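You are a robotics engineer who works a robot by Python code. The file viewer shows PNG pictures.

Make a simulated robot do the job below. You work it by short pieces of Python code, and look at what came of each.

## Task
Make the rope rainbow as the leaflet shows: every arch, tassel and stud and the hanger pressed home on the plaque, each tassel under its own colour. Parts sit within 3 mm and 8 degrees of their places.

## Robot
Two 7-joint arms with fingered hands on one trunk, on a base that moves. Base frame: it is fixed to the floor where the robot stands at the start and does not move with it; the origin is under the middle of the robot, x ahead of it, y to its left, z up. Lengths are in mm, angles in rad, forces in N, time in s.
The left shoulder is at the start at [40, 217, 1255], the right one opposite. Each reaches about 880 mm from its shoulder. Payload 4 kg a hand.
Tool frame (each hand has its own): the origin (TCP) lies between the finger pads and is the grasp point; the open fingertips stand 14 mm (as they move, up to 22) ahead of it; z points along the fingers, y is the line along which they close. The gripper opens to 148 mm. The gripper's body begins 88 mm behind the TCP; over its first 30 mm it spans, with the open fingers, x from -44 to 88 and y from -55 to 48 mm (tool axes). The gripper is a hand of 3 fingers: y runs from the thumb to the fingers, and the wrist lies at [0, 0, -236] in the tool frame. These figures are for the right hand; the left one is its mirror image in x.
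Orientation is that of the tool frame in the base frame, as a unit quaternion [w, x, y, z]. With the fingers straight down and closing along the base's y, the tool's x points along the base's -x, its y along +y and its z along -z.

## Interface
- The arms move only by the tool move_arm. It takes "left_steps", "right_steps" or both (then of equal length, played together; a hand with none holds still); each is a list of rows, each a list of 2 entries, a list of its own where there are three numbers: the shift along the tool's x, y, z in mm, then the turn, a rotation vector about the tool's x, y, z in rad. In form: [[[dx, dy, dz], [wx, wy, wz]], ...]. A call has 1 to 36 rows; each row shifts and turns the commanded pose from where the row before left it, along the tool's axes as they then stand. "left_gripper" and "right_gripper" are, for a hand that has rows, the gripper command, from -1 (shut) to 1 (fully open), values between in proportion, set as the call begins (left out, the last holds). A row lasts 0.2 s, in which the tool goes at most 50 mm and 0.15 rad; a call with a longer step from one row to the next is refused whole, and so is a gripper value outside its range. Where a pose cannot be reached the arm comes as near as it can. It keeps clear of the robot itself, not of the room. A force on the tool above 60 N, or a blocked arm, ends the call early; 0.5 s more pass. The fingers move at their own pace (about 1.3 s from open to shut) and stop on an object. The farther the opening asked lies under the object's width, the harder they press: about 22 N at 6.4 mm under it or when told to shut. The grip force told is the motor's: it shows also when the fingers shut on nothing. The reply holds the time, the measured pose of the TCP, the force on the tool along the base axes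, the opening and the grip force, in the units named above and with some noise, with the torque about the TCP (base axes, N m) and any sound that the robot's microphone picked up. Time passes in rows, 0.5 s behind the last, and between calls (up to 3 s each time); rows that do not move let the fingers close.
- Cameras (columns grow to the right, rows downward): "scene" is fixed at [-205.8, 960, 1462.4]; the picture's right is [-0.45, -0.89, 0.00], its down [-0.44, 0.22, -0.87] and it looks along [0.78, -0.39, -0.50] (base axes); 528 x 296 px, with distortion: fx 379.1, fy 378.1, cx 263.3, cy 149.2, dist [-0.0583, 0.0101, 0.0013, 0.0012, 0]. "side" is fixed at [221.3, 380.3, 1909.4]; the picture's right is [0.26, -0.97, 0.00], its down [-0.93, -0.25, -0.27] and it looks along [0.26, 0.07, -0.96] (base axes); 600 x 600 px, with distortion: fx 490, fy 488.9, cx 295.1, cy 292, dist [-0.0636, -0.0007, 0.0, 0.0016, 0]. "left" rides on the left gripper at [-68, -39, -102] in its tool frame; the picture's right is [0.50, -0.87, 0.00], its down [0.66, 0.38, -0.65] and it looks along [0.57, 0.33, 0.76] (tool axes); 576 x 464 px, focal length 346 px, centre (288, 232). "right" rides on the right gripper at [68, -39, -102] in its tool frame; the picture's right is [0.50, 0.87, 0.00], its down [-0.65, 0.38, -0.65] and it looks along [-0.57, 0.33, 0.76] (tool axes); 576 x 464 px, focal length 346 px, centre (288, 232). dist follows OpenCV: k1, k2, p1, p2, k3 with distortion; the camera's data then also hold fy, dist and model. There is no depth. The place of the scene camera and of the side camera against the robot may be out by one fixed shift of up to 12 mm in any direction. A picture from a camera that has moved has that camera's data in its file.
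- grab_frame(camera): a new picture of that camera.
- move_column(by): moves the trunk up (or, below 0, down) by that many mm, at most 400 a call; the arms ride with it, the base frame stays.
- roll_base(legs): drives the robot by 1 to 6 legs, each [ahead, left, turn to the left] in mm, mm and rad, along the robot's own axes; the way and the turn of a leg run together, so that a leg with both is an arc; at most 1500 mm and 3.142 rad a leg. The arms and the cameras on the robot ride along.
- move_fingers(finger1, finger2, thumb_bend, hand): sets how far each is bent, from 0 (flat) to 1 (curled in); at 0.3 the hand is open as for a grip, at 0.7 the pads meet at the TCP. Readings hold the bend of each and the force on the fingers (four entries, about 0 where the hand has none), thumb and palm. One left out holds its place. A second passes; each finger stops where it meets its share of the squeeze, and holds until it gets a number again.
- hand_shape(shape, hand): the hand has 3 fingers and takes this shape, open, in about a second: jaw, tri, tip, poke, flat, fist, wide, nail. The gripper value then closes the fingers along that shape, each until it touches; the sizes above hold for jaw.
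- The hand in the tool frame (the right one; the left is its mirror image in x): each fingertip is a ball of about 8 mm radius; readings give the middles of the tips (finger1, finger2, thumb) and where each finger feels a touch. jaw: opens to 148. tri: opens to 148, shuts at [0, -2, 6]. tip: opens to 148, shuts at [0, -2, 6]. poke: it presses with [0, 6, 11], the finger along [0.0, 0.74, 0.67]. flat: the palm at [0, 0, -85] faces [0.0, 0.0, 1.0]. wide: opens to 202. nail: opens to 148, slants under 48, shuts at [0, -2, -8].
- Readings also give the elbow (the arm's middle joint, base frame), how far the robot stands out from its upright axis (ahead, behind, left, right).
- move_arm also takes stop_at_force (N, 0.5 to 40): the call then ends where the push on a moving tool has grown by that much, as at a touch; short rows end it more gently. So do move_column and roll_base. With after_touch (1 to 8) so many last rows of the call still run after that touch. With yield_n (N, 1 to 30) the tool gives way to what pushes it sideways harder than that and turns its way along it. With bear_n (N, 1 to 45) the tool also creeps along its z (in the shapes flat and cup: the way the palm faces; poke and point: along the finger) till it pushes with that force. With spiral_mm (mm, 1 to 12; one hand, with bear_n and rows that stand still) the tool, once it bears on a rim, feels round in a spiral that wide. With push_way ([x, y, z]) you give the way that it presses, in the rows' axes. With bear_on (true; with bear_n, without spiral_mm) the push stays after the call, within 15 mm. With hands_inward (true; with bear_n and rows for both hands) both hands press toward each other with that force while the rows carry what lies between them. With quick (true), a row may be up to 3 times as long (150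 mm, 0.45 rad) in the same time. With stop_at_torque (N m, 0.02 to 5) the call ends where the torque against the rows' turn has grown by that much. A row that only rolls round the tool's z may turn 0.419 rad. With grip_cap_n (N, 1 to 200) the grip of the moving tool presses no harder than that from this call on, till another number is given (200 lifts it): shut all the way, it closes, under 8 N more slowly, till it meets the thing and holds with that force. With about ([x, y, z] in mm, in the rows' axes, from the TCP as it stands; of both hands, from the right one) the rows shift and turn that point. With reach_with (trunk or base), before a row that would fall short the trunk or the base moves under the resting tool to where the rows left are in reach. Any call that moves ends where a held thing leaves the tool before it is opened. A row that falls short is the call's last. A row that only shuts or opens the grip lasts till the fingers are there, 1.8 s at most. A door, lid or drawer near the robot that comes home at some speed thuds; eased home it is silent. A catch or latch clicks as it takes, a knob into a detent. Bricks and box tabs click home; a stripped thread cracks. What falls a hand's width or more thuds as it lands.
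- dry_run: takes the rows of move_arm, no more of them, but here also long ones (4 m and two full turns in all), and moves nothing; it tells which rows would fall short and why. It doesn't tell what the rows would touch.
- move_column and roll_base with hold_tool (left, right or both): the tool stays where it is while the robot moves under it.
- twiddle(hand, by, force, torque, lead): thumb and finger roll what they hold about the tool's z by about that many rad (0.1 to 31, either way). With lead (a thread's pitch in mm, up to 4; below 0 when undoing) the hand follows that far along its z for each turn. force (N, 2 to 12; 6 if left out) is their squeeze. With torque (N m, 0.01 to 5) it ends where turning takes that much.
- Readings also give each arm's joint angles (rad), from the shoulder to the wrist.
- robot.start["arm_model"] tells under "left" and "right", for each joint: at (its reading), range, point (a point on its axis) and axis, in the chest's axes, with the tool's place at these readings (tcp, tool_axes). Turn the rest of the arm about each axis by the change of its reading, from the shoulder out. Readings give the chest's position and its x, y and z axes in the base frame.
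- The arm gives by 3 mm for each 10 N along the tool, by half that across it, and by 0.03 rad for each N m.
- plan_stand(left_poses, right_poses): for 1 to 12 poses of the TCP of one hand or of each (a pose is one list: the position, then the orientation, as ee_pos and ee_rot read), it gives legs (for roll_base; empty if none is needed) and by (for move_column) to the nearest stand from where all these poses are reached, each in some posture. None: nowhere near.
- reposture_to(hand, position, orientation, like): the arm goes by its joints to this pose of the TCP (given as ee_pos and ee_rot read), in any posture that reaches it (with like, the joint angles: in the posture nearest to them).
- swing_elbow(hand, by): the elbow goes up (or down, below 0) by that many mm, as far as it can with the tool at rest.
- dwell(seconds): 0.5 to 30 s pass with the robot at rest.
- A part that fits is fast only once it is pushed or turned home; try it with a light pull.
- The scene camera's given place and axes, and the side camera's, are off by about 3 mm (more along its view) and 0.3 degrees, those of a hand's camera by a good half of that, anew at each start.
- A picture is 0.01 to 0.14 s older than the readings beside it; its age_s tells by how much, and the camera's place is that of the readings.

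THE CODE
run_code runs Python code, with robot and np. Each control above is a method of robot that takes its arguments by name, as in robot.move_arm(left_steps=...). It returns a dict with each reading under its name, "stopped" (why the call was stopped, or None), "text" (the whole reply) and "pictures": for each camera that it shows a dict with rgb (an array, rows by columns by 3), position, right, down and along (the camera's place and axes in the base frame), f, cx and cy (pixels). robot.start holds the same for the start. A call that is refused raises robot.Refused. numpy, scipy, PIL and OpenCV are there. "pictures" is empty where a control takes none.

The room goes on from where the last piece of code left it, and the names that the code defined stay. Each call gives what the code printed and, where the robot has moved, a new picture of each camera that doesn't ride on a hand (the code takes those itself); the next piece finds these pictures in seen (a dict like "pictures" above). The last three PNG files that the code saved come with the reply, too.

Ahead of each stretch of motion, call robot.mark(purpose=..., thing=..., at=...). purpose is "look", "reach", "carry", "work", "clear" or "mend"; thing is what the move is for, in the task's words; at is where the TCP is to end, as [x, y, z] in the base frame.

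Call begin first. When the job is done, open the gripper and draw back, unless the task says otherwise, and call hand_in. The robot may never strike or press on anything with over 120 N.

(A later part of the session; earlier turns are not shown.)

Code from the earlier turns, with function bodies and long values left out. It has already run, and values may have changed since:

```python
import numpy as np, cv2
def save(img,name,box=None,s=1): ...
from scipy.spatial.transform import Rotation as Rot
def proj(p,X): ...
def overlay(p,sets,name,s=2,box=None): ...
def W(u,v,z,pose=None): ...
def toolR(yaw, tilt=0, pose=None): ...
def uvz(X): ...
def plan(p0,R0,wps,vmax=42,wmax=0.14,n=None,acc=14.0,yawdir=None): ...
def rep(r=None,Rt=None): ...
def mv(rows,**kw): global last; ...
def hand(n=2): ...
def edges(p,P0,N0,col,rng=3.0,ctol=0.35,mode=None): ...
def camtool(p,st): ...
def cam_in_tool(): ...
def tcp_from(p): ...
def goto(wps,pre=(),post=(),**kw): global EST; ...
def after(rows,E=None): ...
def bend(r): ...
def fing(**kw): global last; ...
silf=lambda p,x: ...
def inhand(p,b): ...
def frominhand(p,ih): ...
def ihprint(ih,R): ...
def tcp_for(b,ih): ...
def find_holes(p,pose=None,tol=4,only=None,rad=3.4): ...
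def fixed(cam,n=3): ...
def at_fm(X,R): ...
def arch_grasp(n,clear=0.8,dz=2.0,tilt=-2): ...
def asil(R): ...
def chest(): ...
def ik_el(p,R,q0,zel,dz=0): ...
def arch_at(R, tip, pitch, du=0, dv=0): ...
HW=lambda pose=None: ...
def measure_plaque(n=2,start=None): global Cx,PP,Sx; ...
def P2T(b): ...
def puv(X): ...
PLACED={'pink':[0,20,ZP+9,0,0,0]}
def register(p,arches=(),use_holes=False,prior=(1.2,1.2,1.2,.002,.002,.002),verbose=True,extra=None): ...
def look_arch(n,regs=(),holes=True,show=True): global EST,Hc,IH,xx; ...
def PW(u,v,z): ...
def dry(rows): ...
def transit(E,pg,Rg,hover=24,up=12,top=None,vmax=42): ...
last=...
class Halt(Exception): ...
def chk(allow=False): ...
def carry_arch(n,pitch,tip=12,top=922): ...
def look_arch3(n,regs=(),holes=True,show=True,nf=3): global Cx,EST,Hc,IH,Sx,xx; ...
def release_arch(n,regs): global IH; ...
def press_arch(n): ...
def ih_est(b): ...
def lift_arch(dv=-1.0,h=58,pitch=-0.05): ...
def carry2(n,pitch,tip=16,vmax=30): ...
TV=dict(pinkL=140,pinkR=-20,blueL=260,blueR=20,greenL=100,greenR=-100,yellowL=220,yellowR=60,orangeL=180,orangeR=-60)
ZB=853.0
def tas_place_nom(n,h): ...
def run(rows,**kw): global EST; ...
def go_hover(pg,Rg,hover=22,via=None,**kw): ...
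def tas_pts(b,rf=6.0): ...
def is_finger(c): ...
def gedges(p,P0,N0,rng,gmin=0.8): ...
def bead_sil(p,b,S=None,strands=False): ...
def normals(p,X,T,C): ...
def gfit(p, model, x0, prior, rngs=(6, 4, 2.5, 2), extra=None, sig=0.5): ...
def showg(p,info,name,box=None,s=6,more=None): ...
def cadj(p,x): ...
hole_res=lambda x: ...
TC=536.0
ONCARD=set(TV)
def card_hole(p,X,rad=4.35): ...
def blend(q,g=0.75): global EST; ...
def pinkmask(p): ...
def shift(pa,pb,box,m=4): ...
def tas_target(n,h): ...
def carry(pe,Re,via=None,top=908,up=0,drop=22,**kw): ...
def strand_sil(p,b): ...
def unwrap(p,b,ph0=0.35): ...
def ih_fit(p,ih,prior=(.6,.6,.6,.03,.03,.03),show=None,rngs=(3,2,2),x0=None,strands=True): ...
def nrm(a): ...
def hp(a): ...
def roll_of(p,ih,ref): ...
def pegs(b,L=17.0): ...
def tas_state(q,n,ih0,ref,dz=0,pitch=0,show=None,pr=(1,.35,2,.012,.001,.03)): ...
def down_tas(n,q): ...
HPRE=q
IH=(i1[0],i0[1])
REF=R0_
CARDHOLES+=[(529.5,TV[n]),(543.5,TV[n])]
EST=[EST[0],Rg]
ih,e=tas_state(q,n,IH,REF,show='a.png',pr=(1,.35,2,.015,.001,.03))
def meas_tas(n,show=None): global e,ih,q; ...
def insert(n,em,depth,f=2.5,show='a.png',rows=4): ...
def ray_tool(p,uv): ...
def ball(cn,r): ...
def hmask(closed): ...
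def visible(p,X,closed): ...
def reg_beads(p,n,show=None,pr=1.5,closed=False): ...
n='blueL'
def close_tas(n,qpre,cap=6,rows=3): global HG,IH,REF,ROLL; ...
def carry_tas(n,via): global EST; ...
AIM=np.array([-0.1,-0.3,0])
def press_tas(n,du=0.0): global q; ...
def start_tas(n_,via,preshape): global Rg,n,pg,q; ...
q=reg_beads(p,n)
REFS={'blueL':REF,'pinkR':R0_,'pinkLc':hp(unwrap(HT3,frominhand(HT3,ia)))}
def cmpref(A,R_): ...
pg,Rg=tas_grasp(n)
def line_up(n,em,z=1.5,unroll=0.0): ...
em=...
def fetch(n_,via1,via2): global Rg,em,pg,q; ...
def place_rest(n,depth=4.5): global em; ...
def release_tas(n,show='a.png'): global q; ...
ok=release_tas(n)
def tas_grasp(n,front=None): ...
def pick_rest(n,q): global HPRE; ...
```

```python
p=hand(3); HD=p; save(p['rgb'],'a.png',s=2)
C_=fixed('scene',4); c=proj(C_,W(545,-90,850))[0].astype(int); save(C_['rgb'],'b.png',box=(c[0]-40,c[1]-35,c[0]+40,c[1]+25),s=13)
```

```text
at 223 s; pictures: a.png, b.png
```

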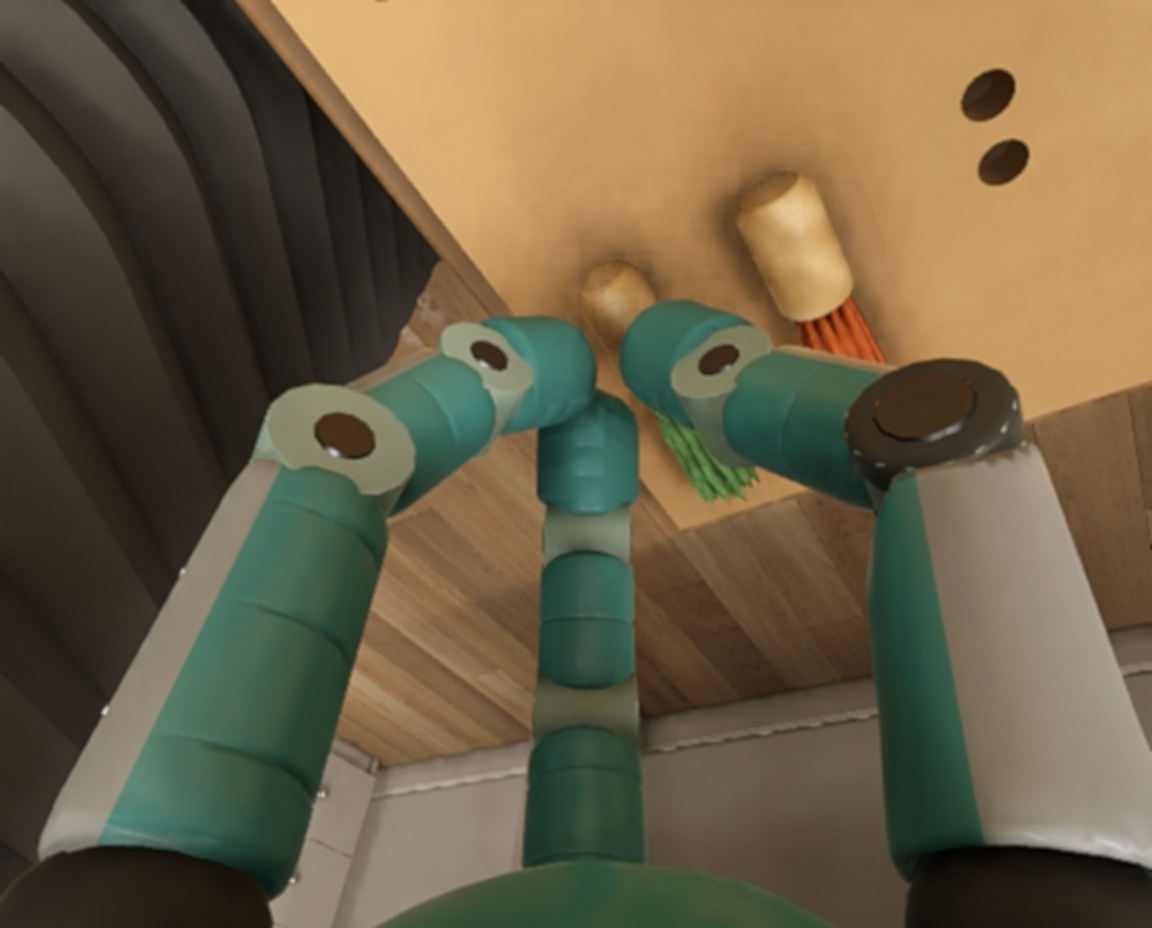

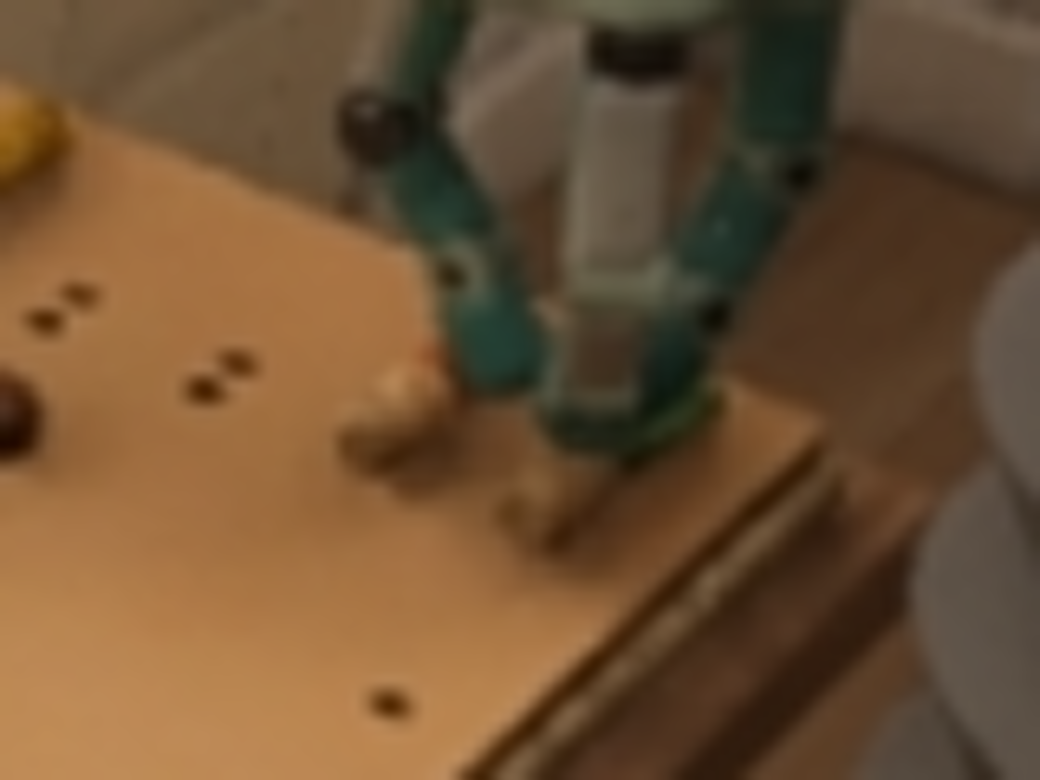

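```python
ONCARD.add('greenR'); del CARDHOLES[-2:]
robot.mark(purpose='mend',thing='green tassel',at=[float(a) for a in pg])
fing(finger1=0.697,finger2=0.697,thumb_bend=0.585); rep()
ONCARD.discard('greenR'); p=hand(3); q=reg_beads(p,n,show='b.png'); ONCARD.add('greenR')
i_=ih_fit(q,inhand(q,[TC,TV[n],ZB,0,0,np.pi/2]),prior=(1.5,1.5,.5,.02,.001,.06),rngs=(5,3,2,2),show='a.png'); print(frominhand(q,i_).round(3),roll_of(q,i_,REF))
```

```text
t 224.3 stop None uvz [ 529.04 -102.88  892.7 ] F [-0.4  0.7  0.2] M [ 0.01  0.01 -0.02] gap 18.1 grip 0.1 
    left_mean force: [0.3, -0.02, 0.06]
    left_bend: [0.69, 0.69, 0.6]
    left_finger forces: [0.0, 0.0, 0.0, 0.0, 0.0, 0.0]
    left_fingertips: [[-8.7, 4.9, 7.0], [9.1, 4.3, 5.9], [-0.1, -27.7, 6.0]]
    left_joint angles: [1.244, 0.593, -1.62, 2.215, -2.391, 1.78, 1.681]
beads [-60] holes 2 n 18 med 0.19 d [ 0.79 -0.66  0.97] sd [0.3  0.31 0.37] tcp [ 527.9  -103.79  892.38] est [ 526.76 -102.74  890.9 ]
ih d [ 1.344 -0.05  -0.05  -0.006  0.    -0.021] sd [0.179 0.289 0.434 0.011 0.001 0.005] 42 0.56
[536.05  -98.656 852.95   -0.005  -0.005   1.55 ] (np.float64(0.008726646259971648), np.float64(0.94))
at 224 s; pictures: scene, side, b.png, a.png
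```

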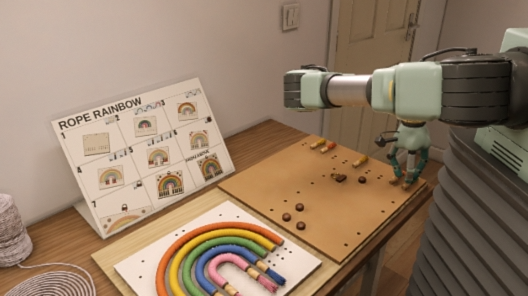

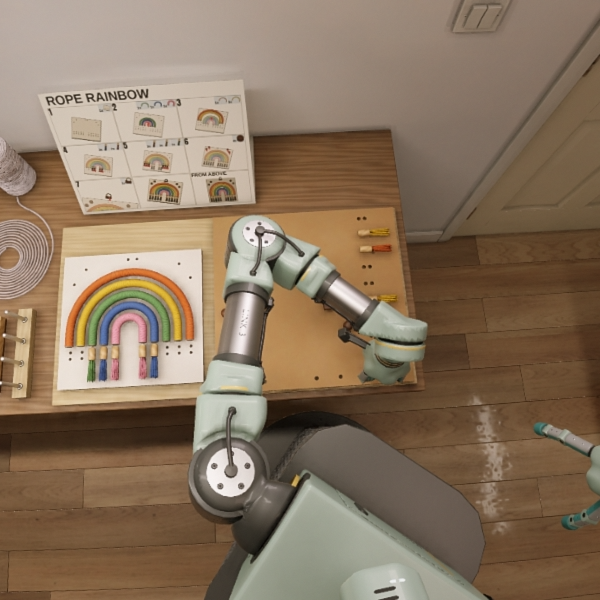

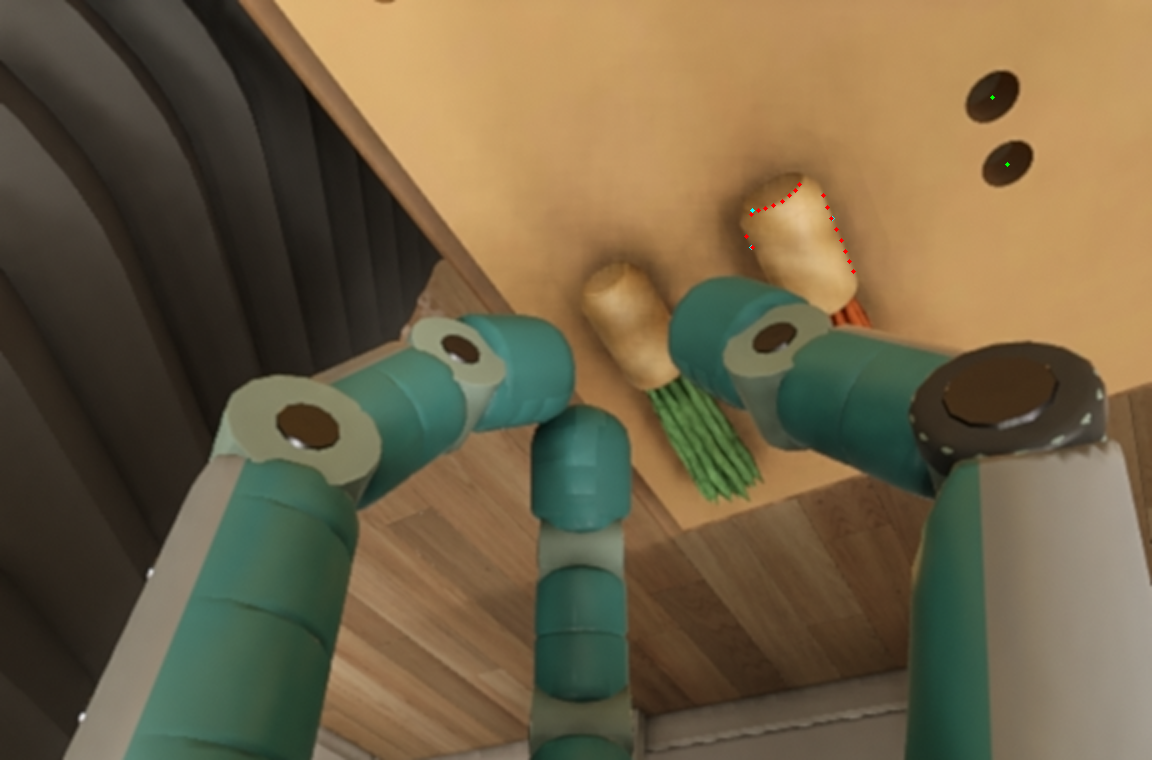

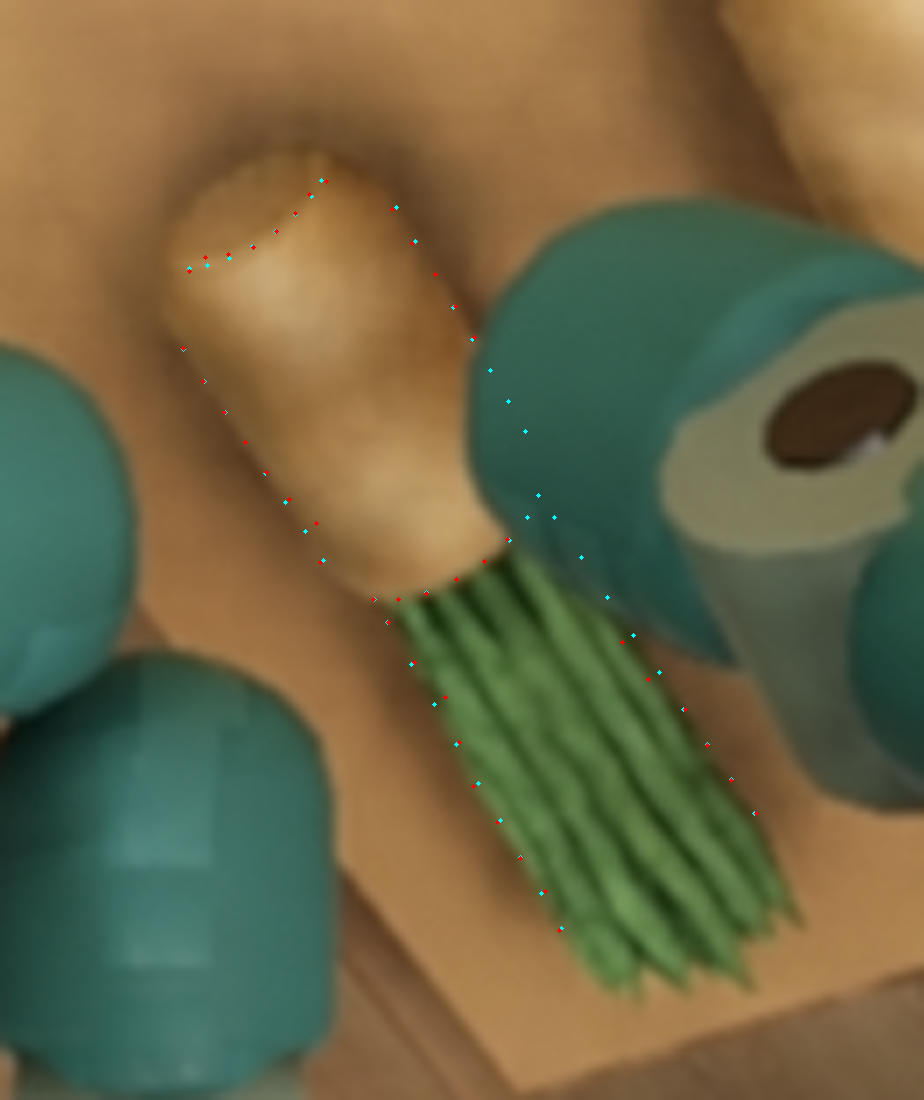

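```python
TV['greenR']=-98.7
def tas_grasp(n,front=None):
    tilt=8.0 if n[-1]=='L' else -7.0; R=toolR(270,tilt)
    return W(TC,TV[n],ZB)-R@[-2.8 if n[-1]=='L' else -1.8,-12.4,8.0 if n[-1]=='L' else 8.0],R
def down_tas(n,q):
    blend(q,0.9); wp=[(pg,Rg)]
    if np.linalg.norm(np.cross(EST[0]-pg,Rg[:,2]))>2: wp=[(pg-14*Rg[:,2],Rg)]+wp
    goto(wp,n=5,stop_at_force=3); chk(allow=True)
    p=hand(2); q=reg_beads(p,n); blend(q,0.9); d=tcp_from(q)[1].T@(W(TC,TV[n],ZB)-tcp_from(q)[0]); print('bead in tool',d.round(2)); return q,d
def pick_rest(n,q):
    global HPRE
    q,d=down_tas(n,q); HPRE=q; rep()
    if abs(d[1]+12.4)<1.4 and abs(d[0]+2.2)<2.3 and d[2]<9.7: close_tas(n,q); return True
    return False
def lift_tas(n):
    goto([(EST[0]+[0,0,13],EST[1])],n=4); chk()
    p=hand(2); i_=ih_fit(p,IH,prior=(1,.35,2,.012,.001,.03)); print('lifted',i_[0].round(2),np.degrees(roll_of(p,i_,REF)[0]),last['left_finger forces'][4]); return i_
pg,Rg=tas_grasp(n)
ok=pick_rest(n,q)
if ok:
    CARDHOLES[-2:]=[(529.5,-100),(543.5,-100)]; i_=lift_tas(n)
```

```text
beads [-98.7, -60] holes 0 n 43 med 0.35 d [-0.65  0.08  1.85] sd [0.22 0.25 0.24] tcp [ 539.01 -110.15  862.88] est [ 537.8  -110.03  862.45]
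bead in tool [ -2.87 -12.56   8.48]
t 226.2 stop None uvz [ 539.27 -109.13  861.7 ] F [-0.3 -0.4  0.7] M [-0.01 -0.01  0.  ] gap 21.4 grip 0.3 
    left_bend: [0.69, 0.69, 0.58]
    left_finger forces: [0.1, 0.1, 0.0, 0.0, 0.7, 0.0]
    left_fingertips: [[-8.7, 4.9, 7.0], [9.1, 4.3, 5.9], [-0.5, -30.2, 6.3]]
    left_touch: [-, -, [1.8, -31.7, 15.7]]
    left_joint angles: [1.18, 0.553, -1.637, 2.152, -2.449, 1.752, 1.73]
    left joints allow a turn about the tool's z of: [5.411, -1.745]
ih d [ 0.054  0.085  0.122 -0.001  0.    -0.021] sd [0.095 0.149 0.214 0.003 0.001 0.003] 46 0.36
t 227.3 stop None uvz [ 539.17 -109.42  861.6 ] F [ 0.8 -0.5  0.3] M [-0.    0.02  0.03] gap 15.5 grip 6.3 
    left_mean force: [0.27, -0.06, 0.21]
    left_bend: [0.7, 0.7, 0.6]
    left_finger forces: [0.1, 0.1, 0.0, 0.0, 5.5, 0.1]
    left_fingertips: [[-5.7, 2.2, 6.4], [6.7, 2.9, 6.4], [-0.1, -24.8, 5.9]]
    left_touch: [-, -, [0.3, -21.3, 5.7]]
    left_joint angles: [1.18, 0.553, -1.637, 2.152, -2.449, 1.752, 1.731]
    left joints allow a turn about the tool's z of: [5.411, -1.745]
ih d [-0.181  0.022  0.226 -0.    -0.     0.009] sd [0.114 0.178 0.27  0.004 0.001 0.003] 34 0.38
pre [ -2.96 -12.6    8.35] IH [ -2.99 -12.59   7.95] roll 0.5 0.98
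ih d [-0.135  0.018 -0.383  0.002 -0.    -0.   ] sd [0.148 0.277 0.404 0.008 0.001 0.004] 37 0.54
lifted [ -3.01 -12.51   8.34] 1.0 5.3
at 229 s; pictures: scene, side, a.png
```

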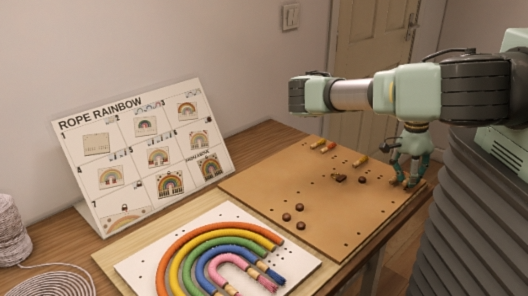

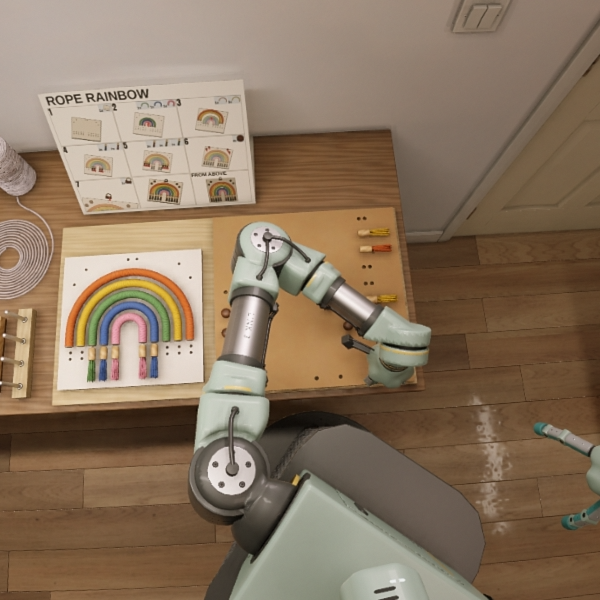

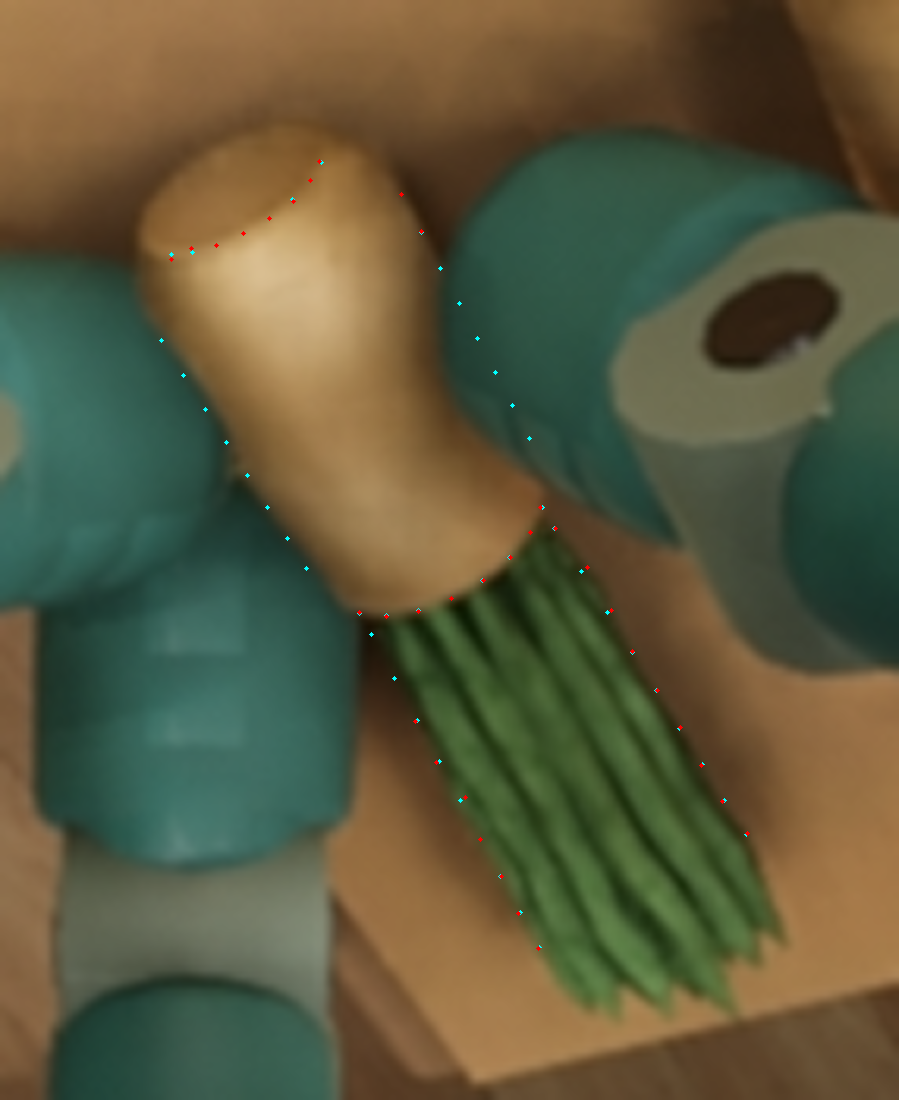

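```python
def carry(pe,Re,via=None,top=908,up=0,drop=22,vmax=44,wmax=0.14,**kw):
    p0,R0=EST; u0=uvz(p0); ug=uvz(pe); top=max(top,u0[2]+up,ug[2]+drop)
    pts=[u0[:2]]+([np.array(via,float)] if via is not None else [])+[ug[:2]]
    d0=pts[1]-pts[0]; L0=np.linalg.norm(d0); d1=pts[-1]-pts[-2]; L1=np.linalg.norm(d1)
    xy=[pts[0]+d0/L0*min(30,L0/4)]+pts[1:-1]+[pts[-1]-d1/L1*min(35,L1/4)]
    s=np.cumsum([np.linalg.norm(b-a) for a,b in zip([pts[0]]+xy,xy+[pts[-1]])]); rv=Rot.from_matrix(R0.T@Re).as_rotvec()
    wps=([(p0+[0,0,up],R0)] if up else [])+[(W(*a,top),R0@Rot.from_rotvec(rv*min(1,si/s[-2])).as_matrix()) for a,si in zip(xy,s)]+[(pe+[0,0,drop*0.7],Re),(pe,Re)]
    rows=plan(p0,R0,wps,vmax=vmax,wmax=wmax); E=after(rows)
    t=dry(rows+plan(E[0],E[1],[(pe-[0,0,14],Re)],vmax=10))
    if not t.startswith('every'): raise Halt(t)
    print('rows',len(rows)); run(rows,**kw); chk(); rep(Rt=Re)
def carry_tas(n,via,roll=0.0,vmax=36):
    measure_plaque()
    robot.mark(purpose='carry',thing=n[:-1]+' tassel',at=[float(a) for a in tcp_for(tas_target(n,0),IH)[0]])
    b=tas_target(n,17); b[4]+=np.radians(roll); b[0]+=17*np.sin(np.radians(roll))
    pe,Re=tcp_for(b,IH); carry(pe,Re,via=via,up=8,vmax=vmax,wmax=0.12)
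    return meas_tas(n,'a.png')
em=carry_tas(n,(290,45),roll=4)
overlay(q,[(HW(),(0,255,0)),(pegs(frominhand(q,ih)),(0,255,255))],'b.png',s=2)
```

```text
plaque n [16, 12] rms 0.09 uv [-0.342  3.881] yaw -0.0003
rows 17
t 232.6 stop None uvz [ 71.26 -25.68 877.8 ] F [-0.3  0.2 -0.1] M [0.   0.03 0.  ] gap 14.7 grip 5.8 rot [-0.006 -0.003 -0.006]
    left_bend: [0.7, 0.7, 0.61]
    left_finger forces: [0.0, 0.1, 0.0, 0.0, 5.2, 0.1]
    left_fingertips: [[-6.3, 3.9, 6.0], [5.3, 3.1, 6.9], [-0.1, -24.8, 5.9]]
    left_touch: [-, -, [-0.3, -20.3, 5.5]]
    left_joint angles: [1.412, 1.988, -2.059, 2.37, -2.529, 1.494, -0.822]
    left joints allow a turn about the tool's z of: [2.443, -4.363]
reg n [58, 49, 29, 19, 13] 2 med 0.44 d [-0.54  0.02  1.07] [-0.001  0.    -0.003] sd [0.17 0.12 0.1 ] tcp [ 70.2  -26.14 878.7 ] est [ 72.03 -28.01 883.31]
ih d [-0.117 -0.051 -0.707  0.001 -0.    -0.001] sd [0.158 0.289 0.417 0.009 0.001 0.004] 37 0.47
ih [ -2.93 -12.56   8.66] roll 1.0 0.71 b [ 80.939 -22.962 867.923  -0.004   0.08   -0.009] peg err [[-2.01, 1.62, 2.77], [-2.14, 1.62, 2.84]]
at 233 s; pictures: scene, side, a.png, b.png
```

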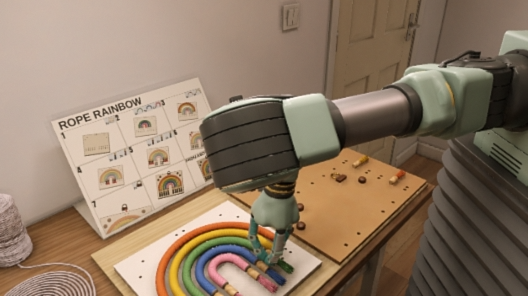

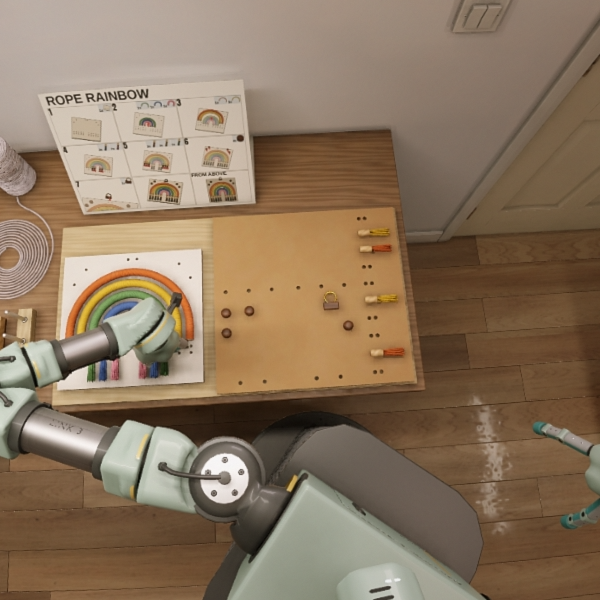

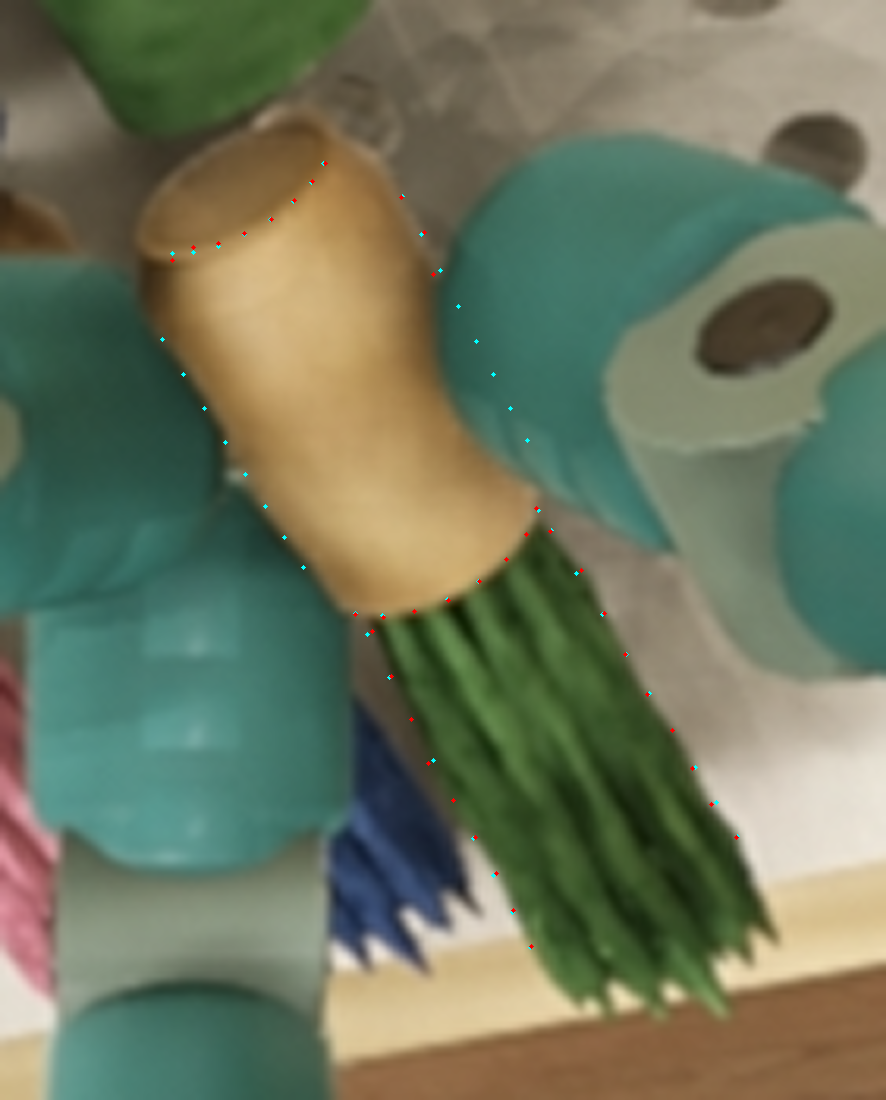

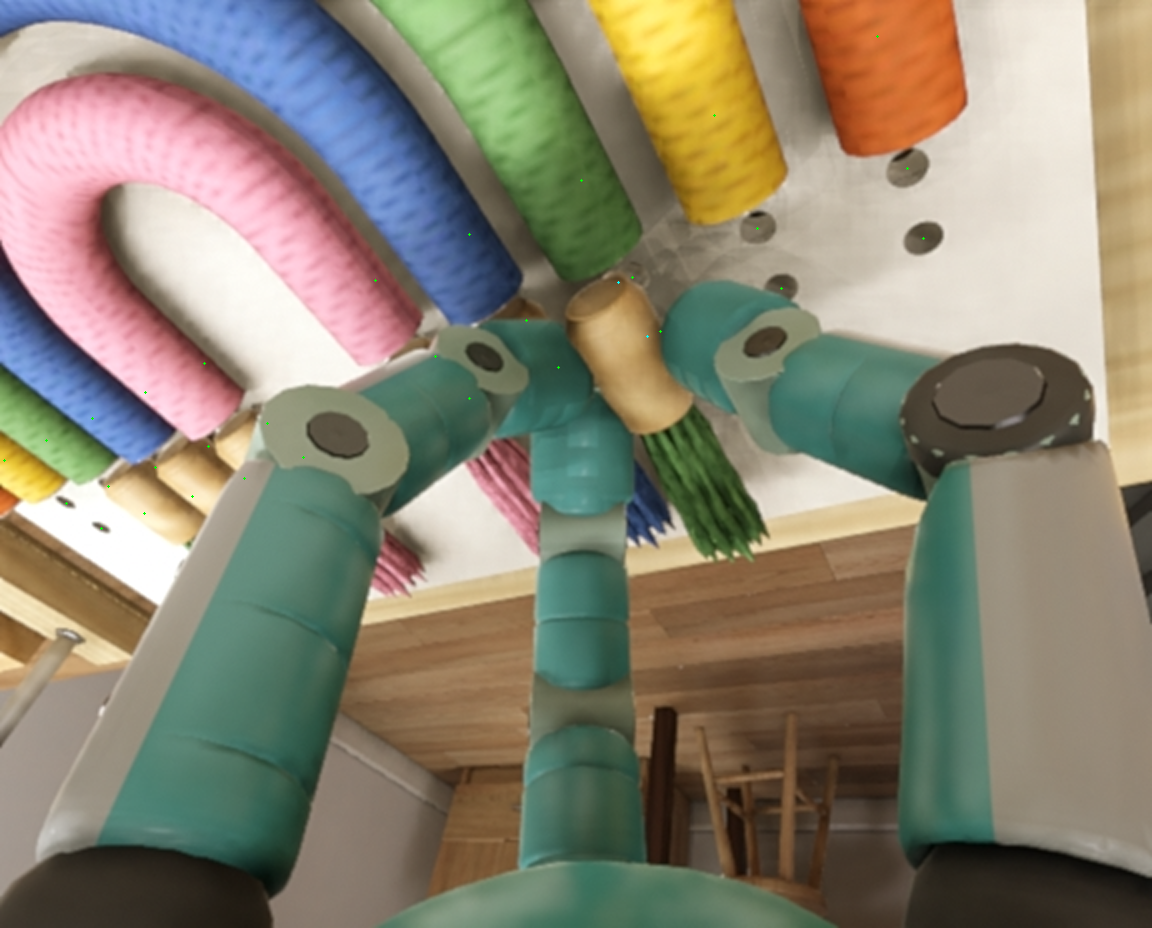

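```python
ok=place_rest(n,depth=3.9); print(ok)
if ok:
    ok=release_tas(n,show='b.png')
    if ok: print(press_tas(n))
```

```text
reg n [57, 45, 29, 18, 11] 2 med 0.43 d [-0.32  0.28  1.1 ] [-0.001 -0.001 -0.002] sd [0.17 0.12 0.11] tcp [ 72.6  -28.77 877.46] est [ 71.98 -27.86 877.39]
ih d [-0.139 -0.218 -0.734  0.021 -0.    -0.008] sd [0.152 0.294 0.421 0.009 0.001 0.004] 36 0.52
ih [ -2.77 -12.54   8.69] roll 1.0 0.75 b [ 83.312 -25.746 866.66    0.016   0.08   -0.016] peg err [[0.41, -0.82, 1.64], [0.19, -0.82, 1.42]]
t 235.2 stop None uvz [ 74.24 -28.4  870.7 ] F [-0.5 -0.5 -0.1] M [-0.02  0.02  0.02] gap 14.7 grip 6.2 
    left_bend: [0.7, 0.7, 0.61]
    left_finger forces: [0.1, 0.0, 0.0, 0.0, 5.2, 0.1]
    left_fingertips: [[-6.3, 3.9, 6.0], [5.3, 3.1, 6.9], [-0.1, -24.8, 5.9]]
    left_touch: [-, -, [0.2, -19.9, 5.8]]
    left_joint angles: [1.414, 1.972, -2.089, 2.367, -2.543, 1.477, -0.792]
    left joints allow a turn about the tool's z of: [2.618, -4.363]
reg n [60, 41, 28, 18, 12] 1 med 0.44 d [ 0.83 -1.21  1.18] [-0.001 -0.001 -0.002] sd [0.16 0.12 0.1 ] tcp [ 72.47 -28.   872.49] est [ 72.13 -28.36 872.02]
ih d [-0.084 -0.013 -0.572 -0.     0.    -0.   ] sd [0.148 0.287 0.416 0.009 0.001 0.004] 36 0.28
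ih [ -2.97 -12.58   8.53] roll 1.0 0.71 b [ 83.254 -24.783 861.854  -0.006   0.08   -0.008] peg err [[0.3, -0.23, -3.31], [0.19, -0.23, -3.22]]
True
t 236.5 stop None uvz [ 74.4  -28.24 870.6 ] F [ 1. -1.  1.] M [ 0.01 -0.03 -0.02] gap 20.4 grip 0.0 
    left_mean force: [0.15, -0.09, 0.32]
    left_bend: [0.7, 0.7, 0.58]
    left_finger forces: [0.0, 0.1, 0.0, 0.0, 0.0, 0.0]
    left_fingertips: [[-7.1, 4.0, 5.9], [7.6, 3.5, 6.4], [0.1, -31.4, 5.7]]
    left_joint angles: [1.414, 1.972, -2.089, 2.367, -2.543, 1.475, -0.791]
reg n [53, 39, 29, 18, 12] 1 med 0.45 d [ 0.85 -1.28  1.07] [-0.001 -0.    -0.002] sd [0.16 0.12 0.11] tcp [ 72.67 -27.88 872.34] est [ 72.47 -28.   872.49]
ih d [-0.02  -0.082 -0.318  0.008 -0.     0.01 ] sd [0.215 0.381 0.55  0.012 0.001 0.005] 50 0.79
  from [ 81.6 -24.6 856.2] -> [-0.02 -0.08 -0.32  0.01 -0.    0.01] -1.0 0.8
reg n [60, 48, 32, 16, 15] 1 med 0.4 d [-0.22 -1.39 -0.04] [-0.002 -0.002 -0.002] sd [0.19 0.13 0.13] tcp [ 86.53 -26.39 882.57] est [ 87.41 -26.04 883.35]
fm [ 80.848 -26.448 877.808]
t 239.3 stop stopped in row 5 (left hand): the force on the tool changed by as much as was asked; the commanded pose now lies on the row's line, as far along as the tool got uvz [ 89.96 -24.48 875.3 ] F [ 0.6 -0.5  2.3] M [-0.02  0.05 -0.01] gap 20.5 grip 1.3 
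    left_bend: [0.7, 0.7, 0.58]
    left_finger forces: [0.0, 2.7, 0.0, 0.1, 0.0, 0.1]
    left_fingertips: [[-7.1, 4.0, 5.9], [7.6, 3.5, 6.4], [0.1, -31.4, 5.7]]
    left_touch: [-, [5.1, 2.2, 14.0], -]
    left_joint angles: [1.4, 1.929, -2.059, 2.395, -2.545, 1.511, -0.745]
    left joints allow a turn about the tool's z of: [2.443, -4.189]
    heard: snap
    stopped in row 5 (left hand): the force on the tool changed by as much as was asked; the commanded pose now lies on the row's line, as far along as the tool got
reg n [55, 39, 32, 12, 16] 0 med 0.38 d [-0.7  -1.1   0.53] [-0.001 -0.001 -0.002] sd [0.2  0.14 0.17] tcp [ 88.51 -25.71 877.36] est [ 89.96 -24.48 875.3 ]
fm [ 82.744 -25.803 872.519]
True
at 239 s; pictures: scene, side, a.png, b.png
```

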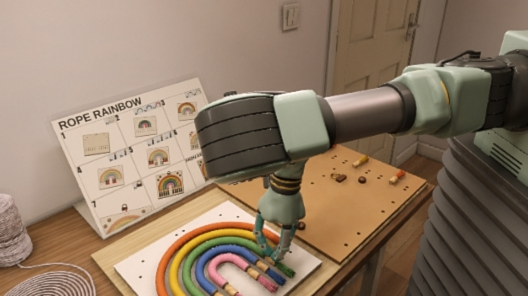

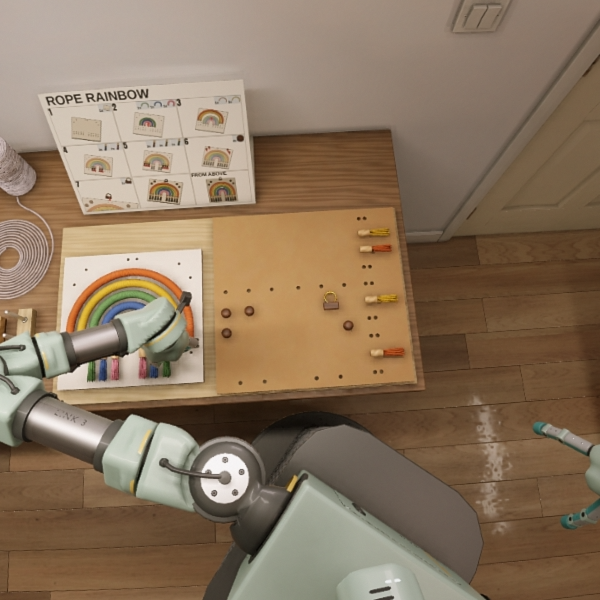

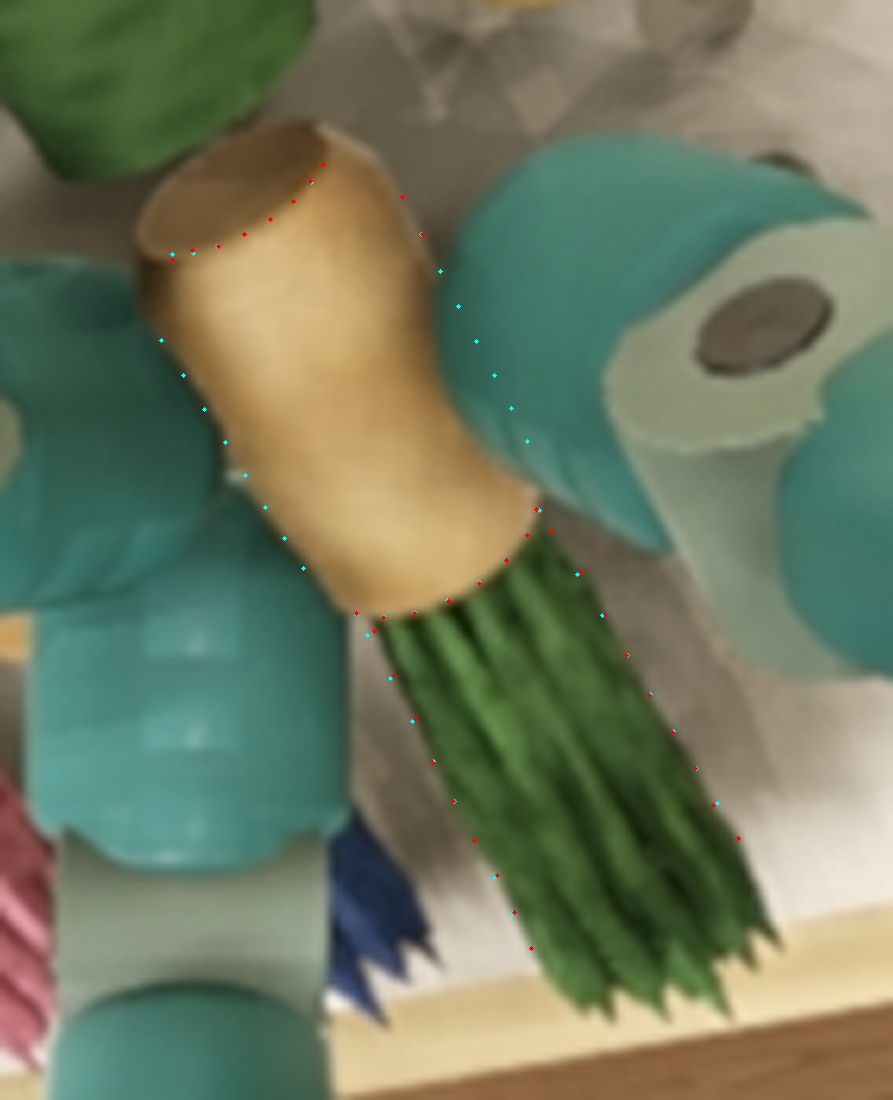

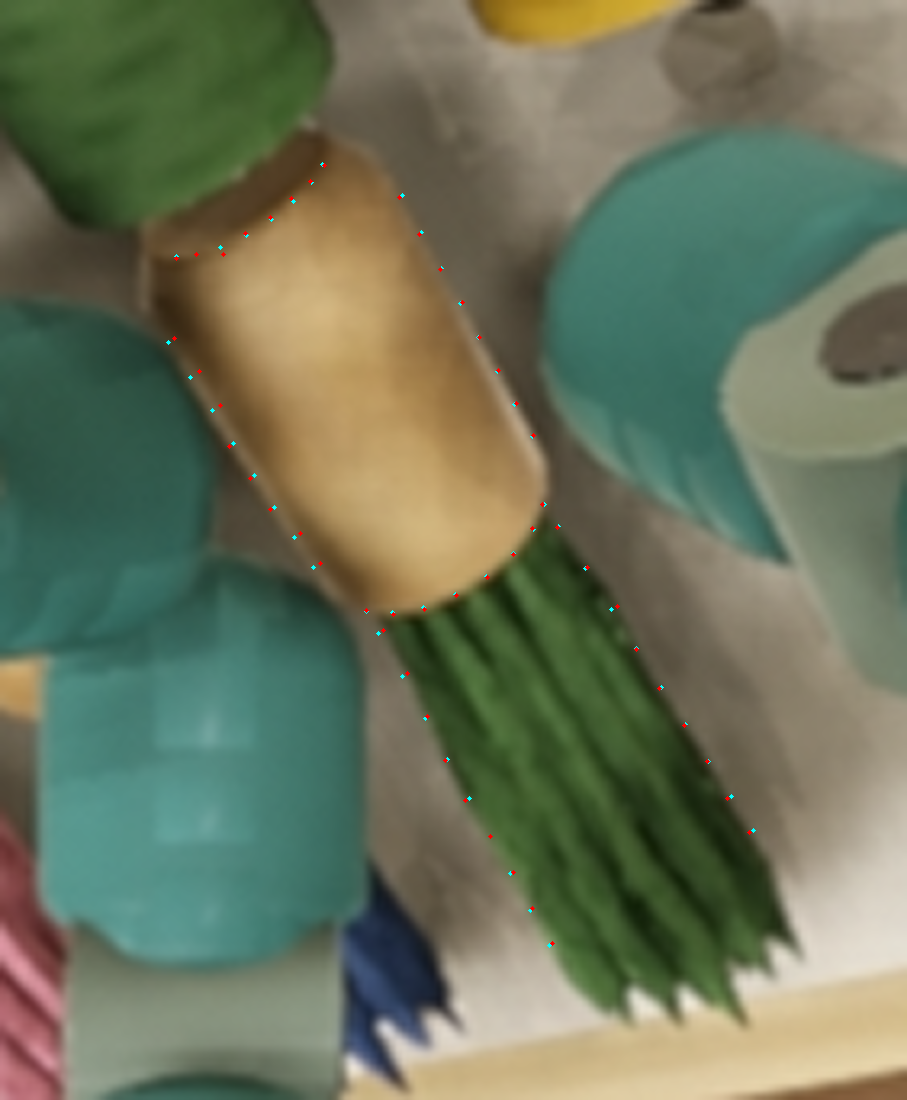

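```python
def tas_grasp(n,front=None):
    tilt=7.0 if n[-1]=='L' else -7.0; R=toolR(270,tilt)
    return W(TC,TV[n],ZB)-R@[-2.8 if n[-1]=='L' else -1.8,-12.7,7.8 if n[-1]=='L' else 8.0],R
def pick_rest(n,q):
    global HPRE
    q,d=down_tas(n,q); HPRE=q; rep()
    if abs(d[1]+12.6)<1.5 and abs(d[0]+2.2)<2.3 and d[2]<9.5: close_tas(n,q); return True
    return False
def carry_tas(n,via,roll=0.0,vmax=36):
    measure_plaque()
    b=tas_target(n,19); b[4]+=np.radians(roll); b[0]+=17*np.sin(np.radians(roll)) if n[-1]=='R' else 1.5
    pe,Re=tcp_for(b,IH); carry(pe,Re,via=via,up=8,vmax=vmax,wmax=0.12)
    return meas_tas(n,'a.png')
def fetch(n_,via1,via2,preshape):
    global em,pg,Rg,q
    x,info=start_tas(n_,via1,preshape); v0=TV[n]
    if abs(x[0]-TC)>1.2 or abs(x[1]-v0)>1.5 or info['n']<20: raise Halt('bead off')
    if abs(x[1]-v0)>0.3:
        TV[n]=v0+(x[1]-v0)*1.5; q=reg_beads(hand(2),n); pg,Rg=tas_grasp(n)
    if not pick_rest(n,q): raise Halt('not closed')
    CARDHOLES[-2:]=[(529.5,round(v0)),(543.5,round(v0))]
    if last['left_finger forces'][4]<2.3 or IH[0][2]>9.5: raise Halt('grip')
    go_on(via2)
def go_on(via2):
    global em
    robot.mark(purpose='carry',thing=n[:-1]+' tassel',at=[float(a) for a in tcp_for(tas_target(n,0),IH)[0]])
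    i_=lift_tas(n)
    if i_[0][2]>9.9 or last['left_finger forces'][4]<2.3: raise Halt('crept')
    em=carry_tas(n,via2,roll=-3 if n[-1]=='L' else 4,vmax=33 if n[-1]=='L' else 36)
    overlay(q,[(HW(),(0,255,0)),(pegs(frominhand(q,ih)),(0,255,255))],'b.png',s=2)
fetch('yellowL',(280,80),(270,90),False)
```

```text
t 243.2 stop None uvz [537.97 202.18 882.1 ] F [ 0.5 -0.4 -0.8] M [-0.02 -0.03 -0.02] gap 20.7 grip 0.1 rot [-0.     0.001  0.003]
    left_bend: [0.7, 0.7, 0.58]
    left_finger forces: [0.0, 0.0, 0.0, 0.0, 0.0, 0.0]
    left_fingertips: [[-7.1, 4.0, 5.9], [7.6, 3.5, 6.4], [0.1, -31.4, 5.7]]
    left_joint angles: [1.398, 0.675, -1.691, 1.4, -2.251, 1.552, 0.976]
    left joints allow a turn about the tool's z of: [4.014, -2.443]
beads [60, 180, 220] holes 2 n 54 med 0.43 d [ 0.12 -0.3   0.67] sd [0.28 0.21 0.22] tcp [537.07 202.62 882.96] est [538.8  203.76 881.03]
target [535.99 220.02 853.     0.     0.     1.57] 30 0.42
beads [60, 180, 220] holes 1 n 45 med 0.47 d [ 0.23 -0.64 -0.32] sd [0.25 0.19 0.28] tcp [539.69 208.62 859.47] est [538.8  206.44 859.19]
bead in tool [ -3.64 -10.53   7.8 ]
t 244.7 stop None uvz [539.17 209.07 859.4 ] F [-0.  -0.6  1.6] M [-0.03  0.01  0.01] gap 20.7 grip 1.3 
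    left_bend: [0.7, 0.7, 0.58]
    left_finger forces: [0.1, 1.7, 0.1, 0.0, 0.1, 0.0]
    left_fingertips: [[-7.1, 4.0, 5.9], [7.6, 3.5, 6.4], [0.1, -31.4, 5.7]]
    left_touch: [-, [2.4, 6.1, 12.0], -]
    left_joint angles: [1.354, 0.649, -1.684, 1.328, -2.25, 1.504, 0.958]
    left joints allow a turn about the tool's z of: [4.014, -2.443]
Traceback (most recent call last):
  File "code134", line 32, in <module>
    fetch('yellowL',(280,80),(270,90),False)
    ~~~~~^^^^^^^^^^^^^^^^^^^^^^^^^^^^^^^^^^^
  File "code134", line 21, in fetch
    if not pick_rest(n,q): raise Halt('not closed')
                           ^^^^^^^^^^^^^^^^^^^^^^^^
Halt: not closed
at 245 s; pictures: scene, side, b.png
```

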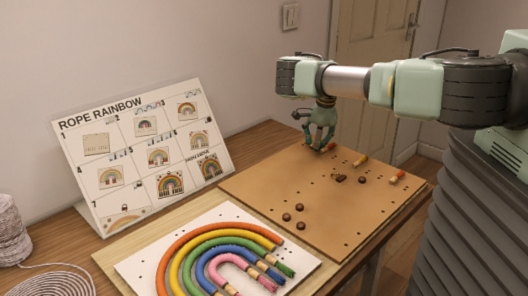

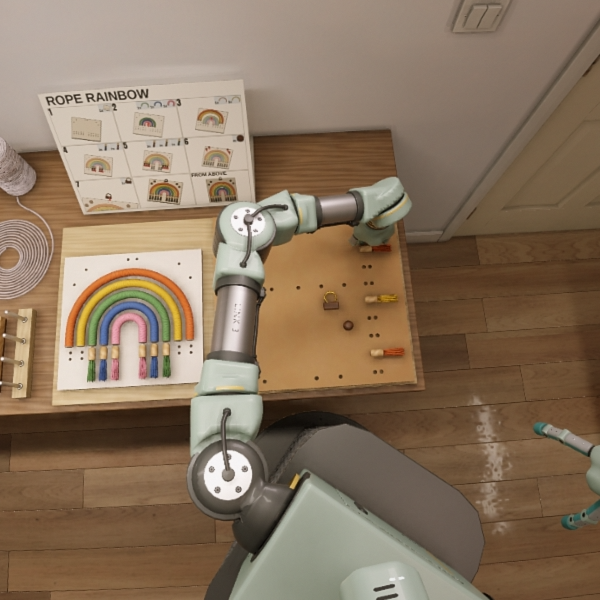

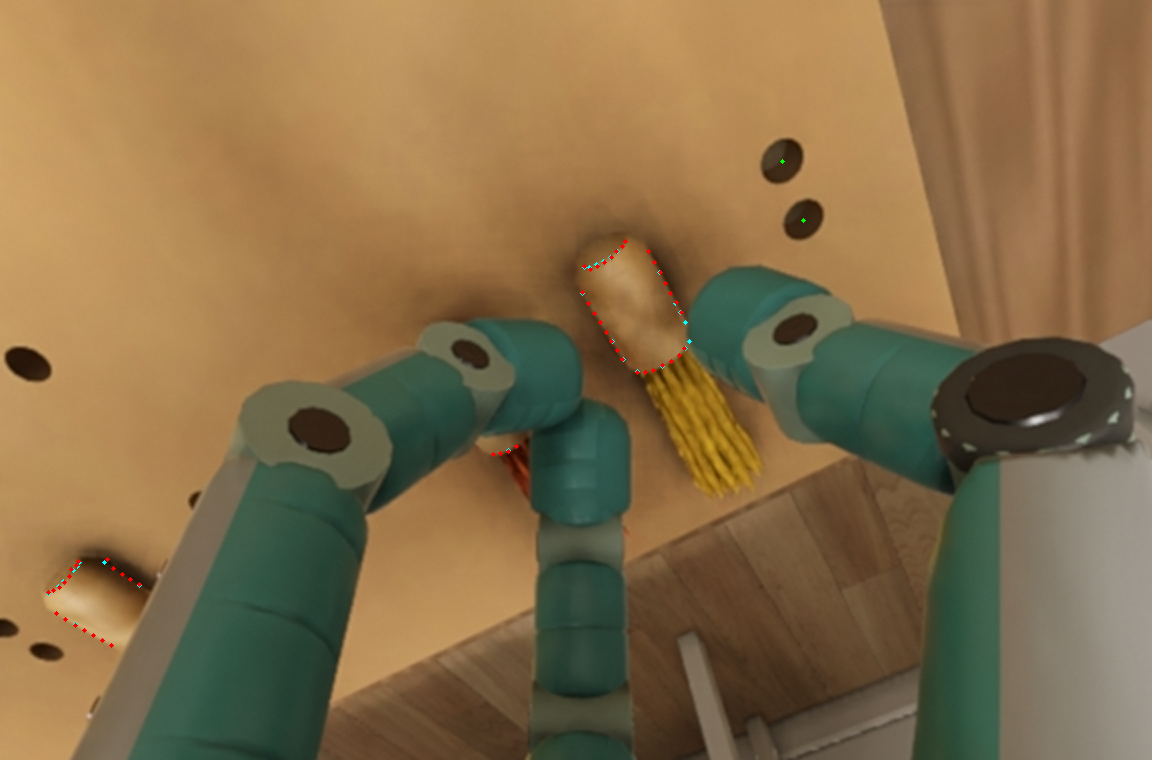

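```python
ONCARD.discard(n); p=hand(3); q=reg_beads(p,n,show='b.png'); ONCARD.add(n)
i_=ih_fit(q,inhand(q,[TC,TV[n],ZB,0,0,np.pi/2]),prior=(1.5,1.,.5,.02,.001,.06),rngs=(5,3,2,2),show='a.png'); print(i_[0].round(2),frominhand(q,i_).round(3),[ (k,np.degrees(roll_of(q,i_,R_)[0]),roll_of(q,i_,R_)[1]) for k,R_ in REFS.items()])
```

```text
beads [60, 180] holes 1 n 27 med 0.42 d [ 0.16 -0.43 -0.07] sd [0.26 0.21 0.31] tcp [539.61 208.83 859.72] est [539.6  208.41 859.44]
ih d [ 1.718  0.01  -0.174  0.004 -0.    -0.018] sd [0.07  0.279 0.406 0.01  0.001 0.003] 45 0.69
[ -3.58 -11.97   8.41] [535.99  221.718 852.826   0.003   0.003   1.553] [('blueL', np.float64(3.0000000000000004), np.float64(0.93)), ('pinkR', np.float64(-1.0), np.float64(0.88)), ('pinkLc', np.float64(0.5), np.float64(0.94))]
at 245 s; pictures: b.png, a.png
```

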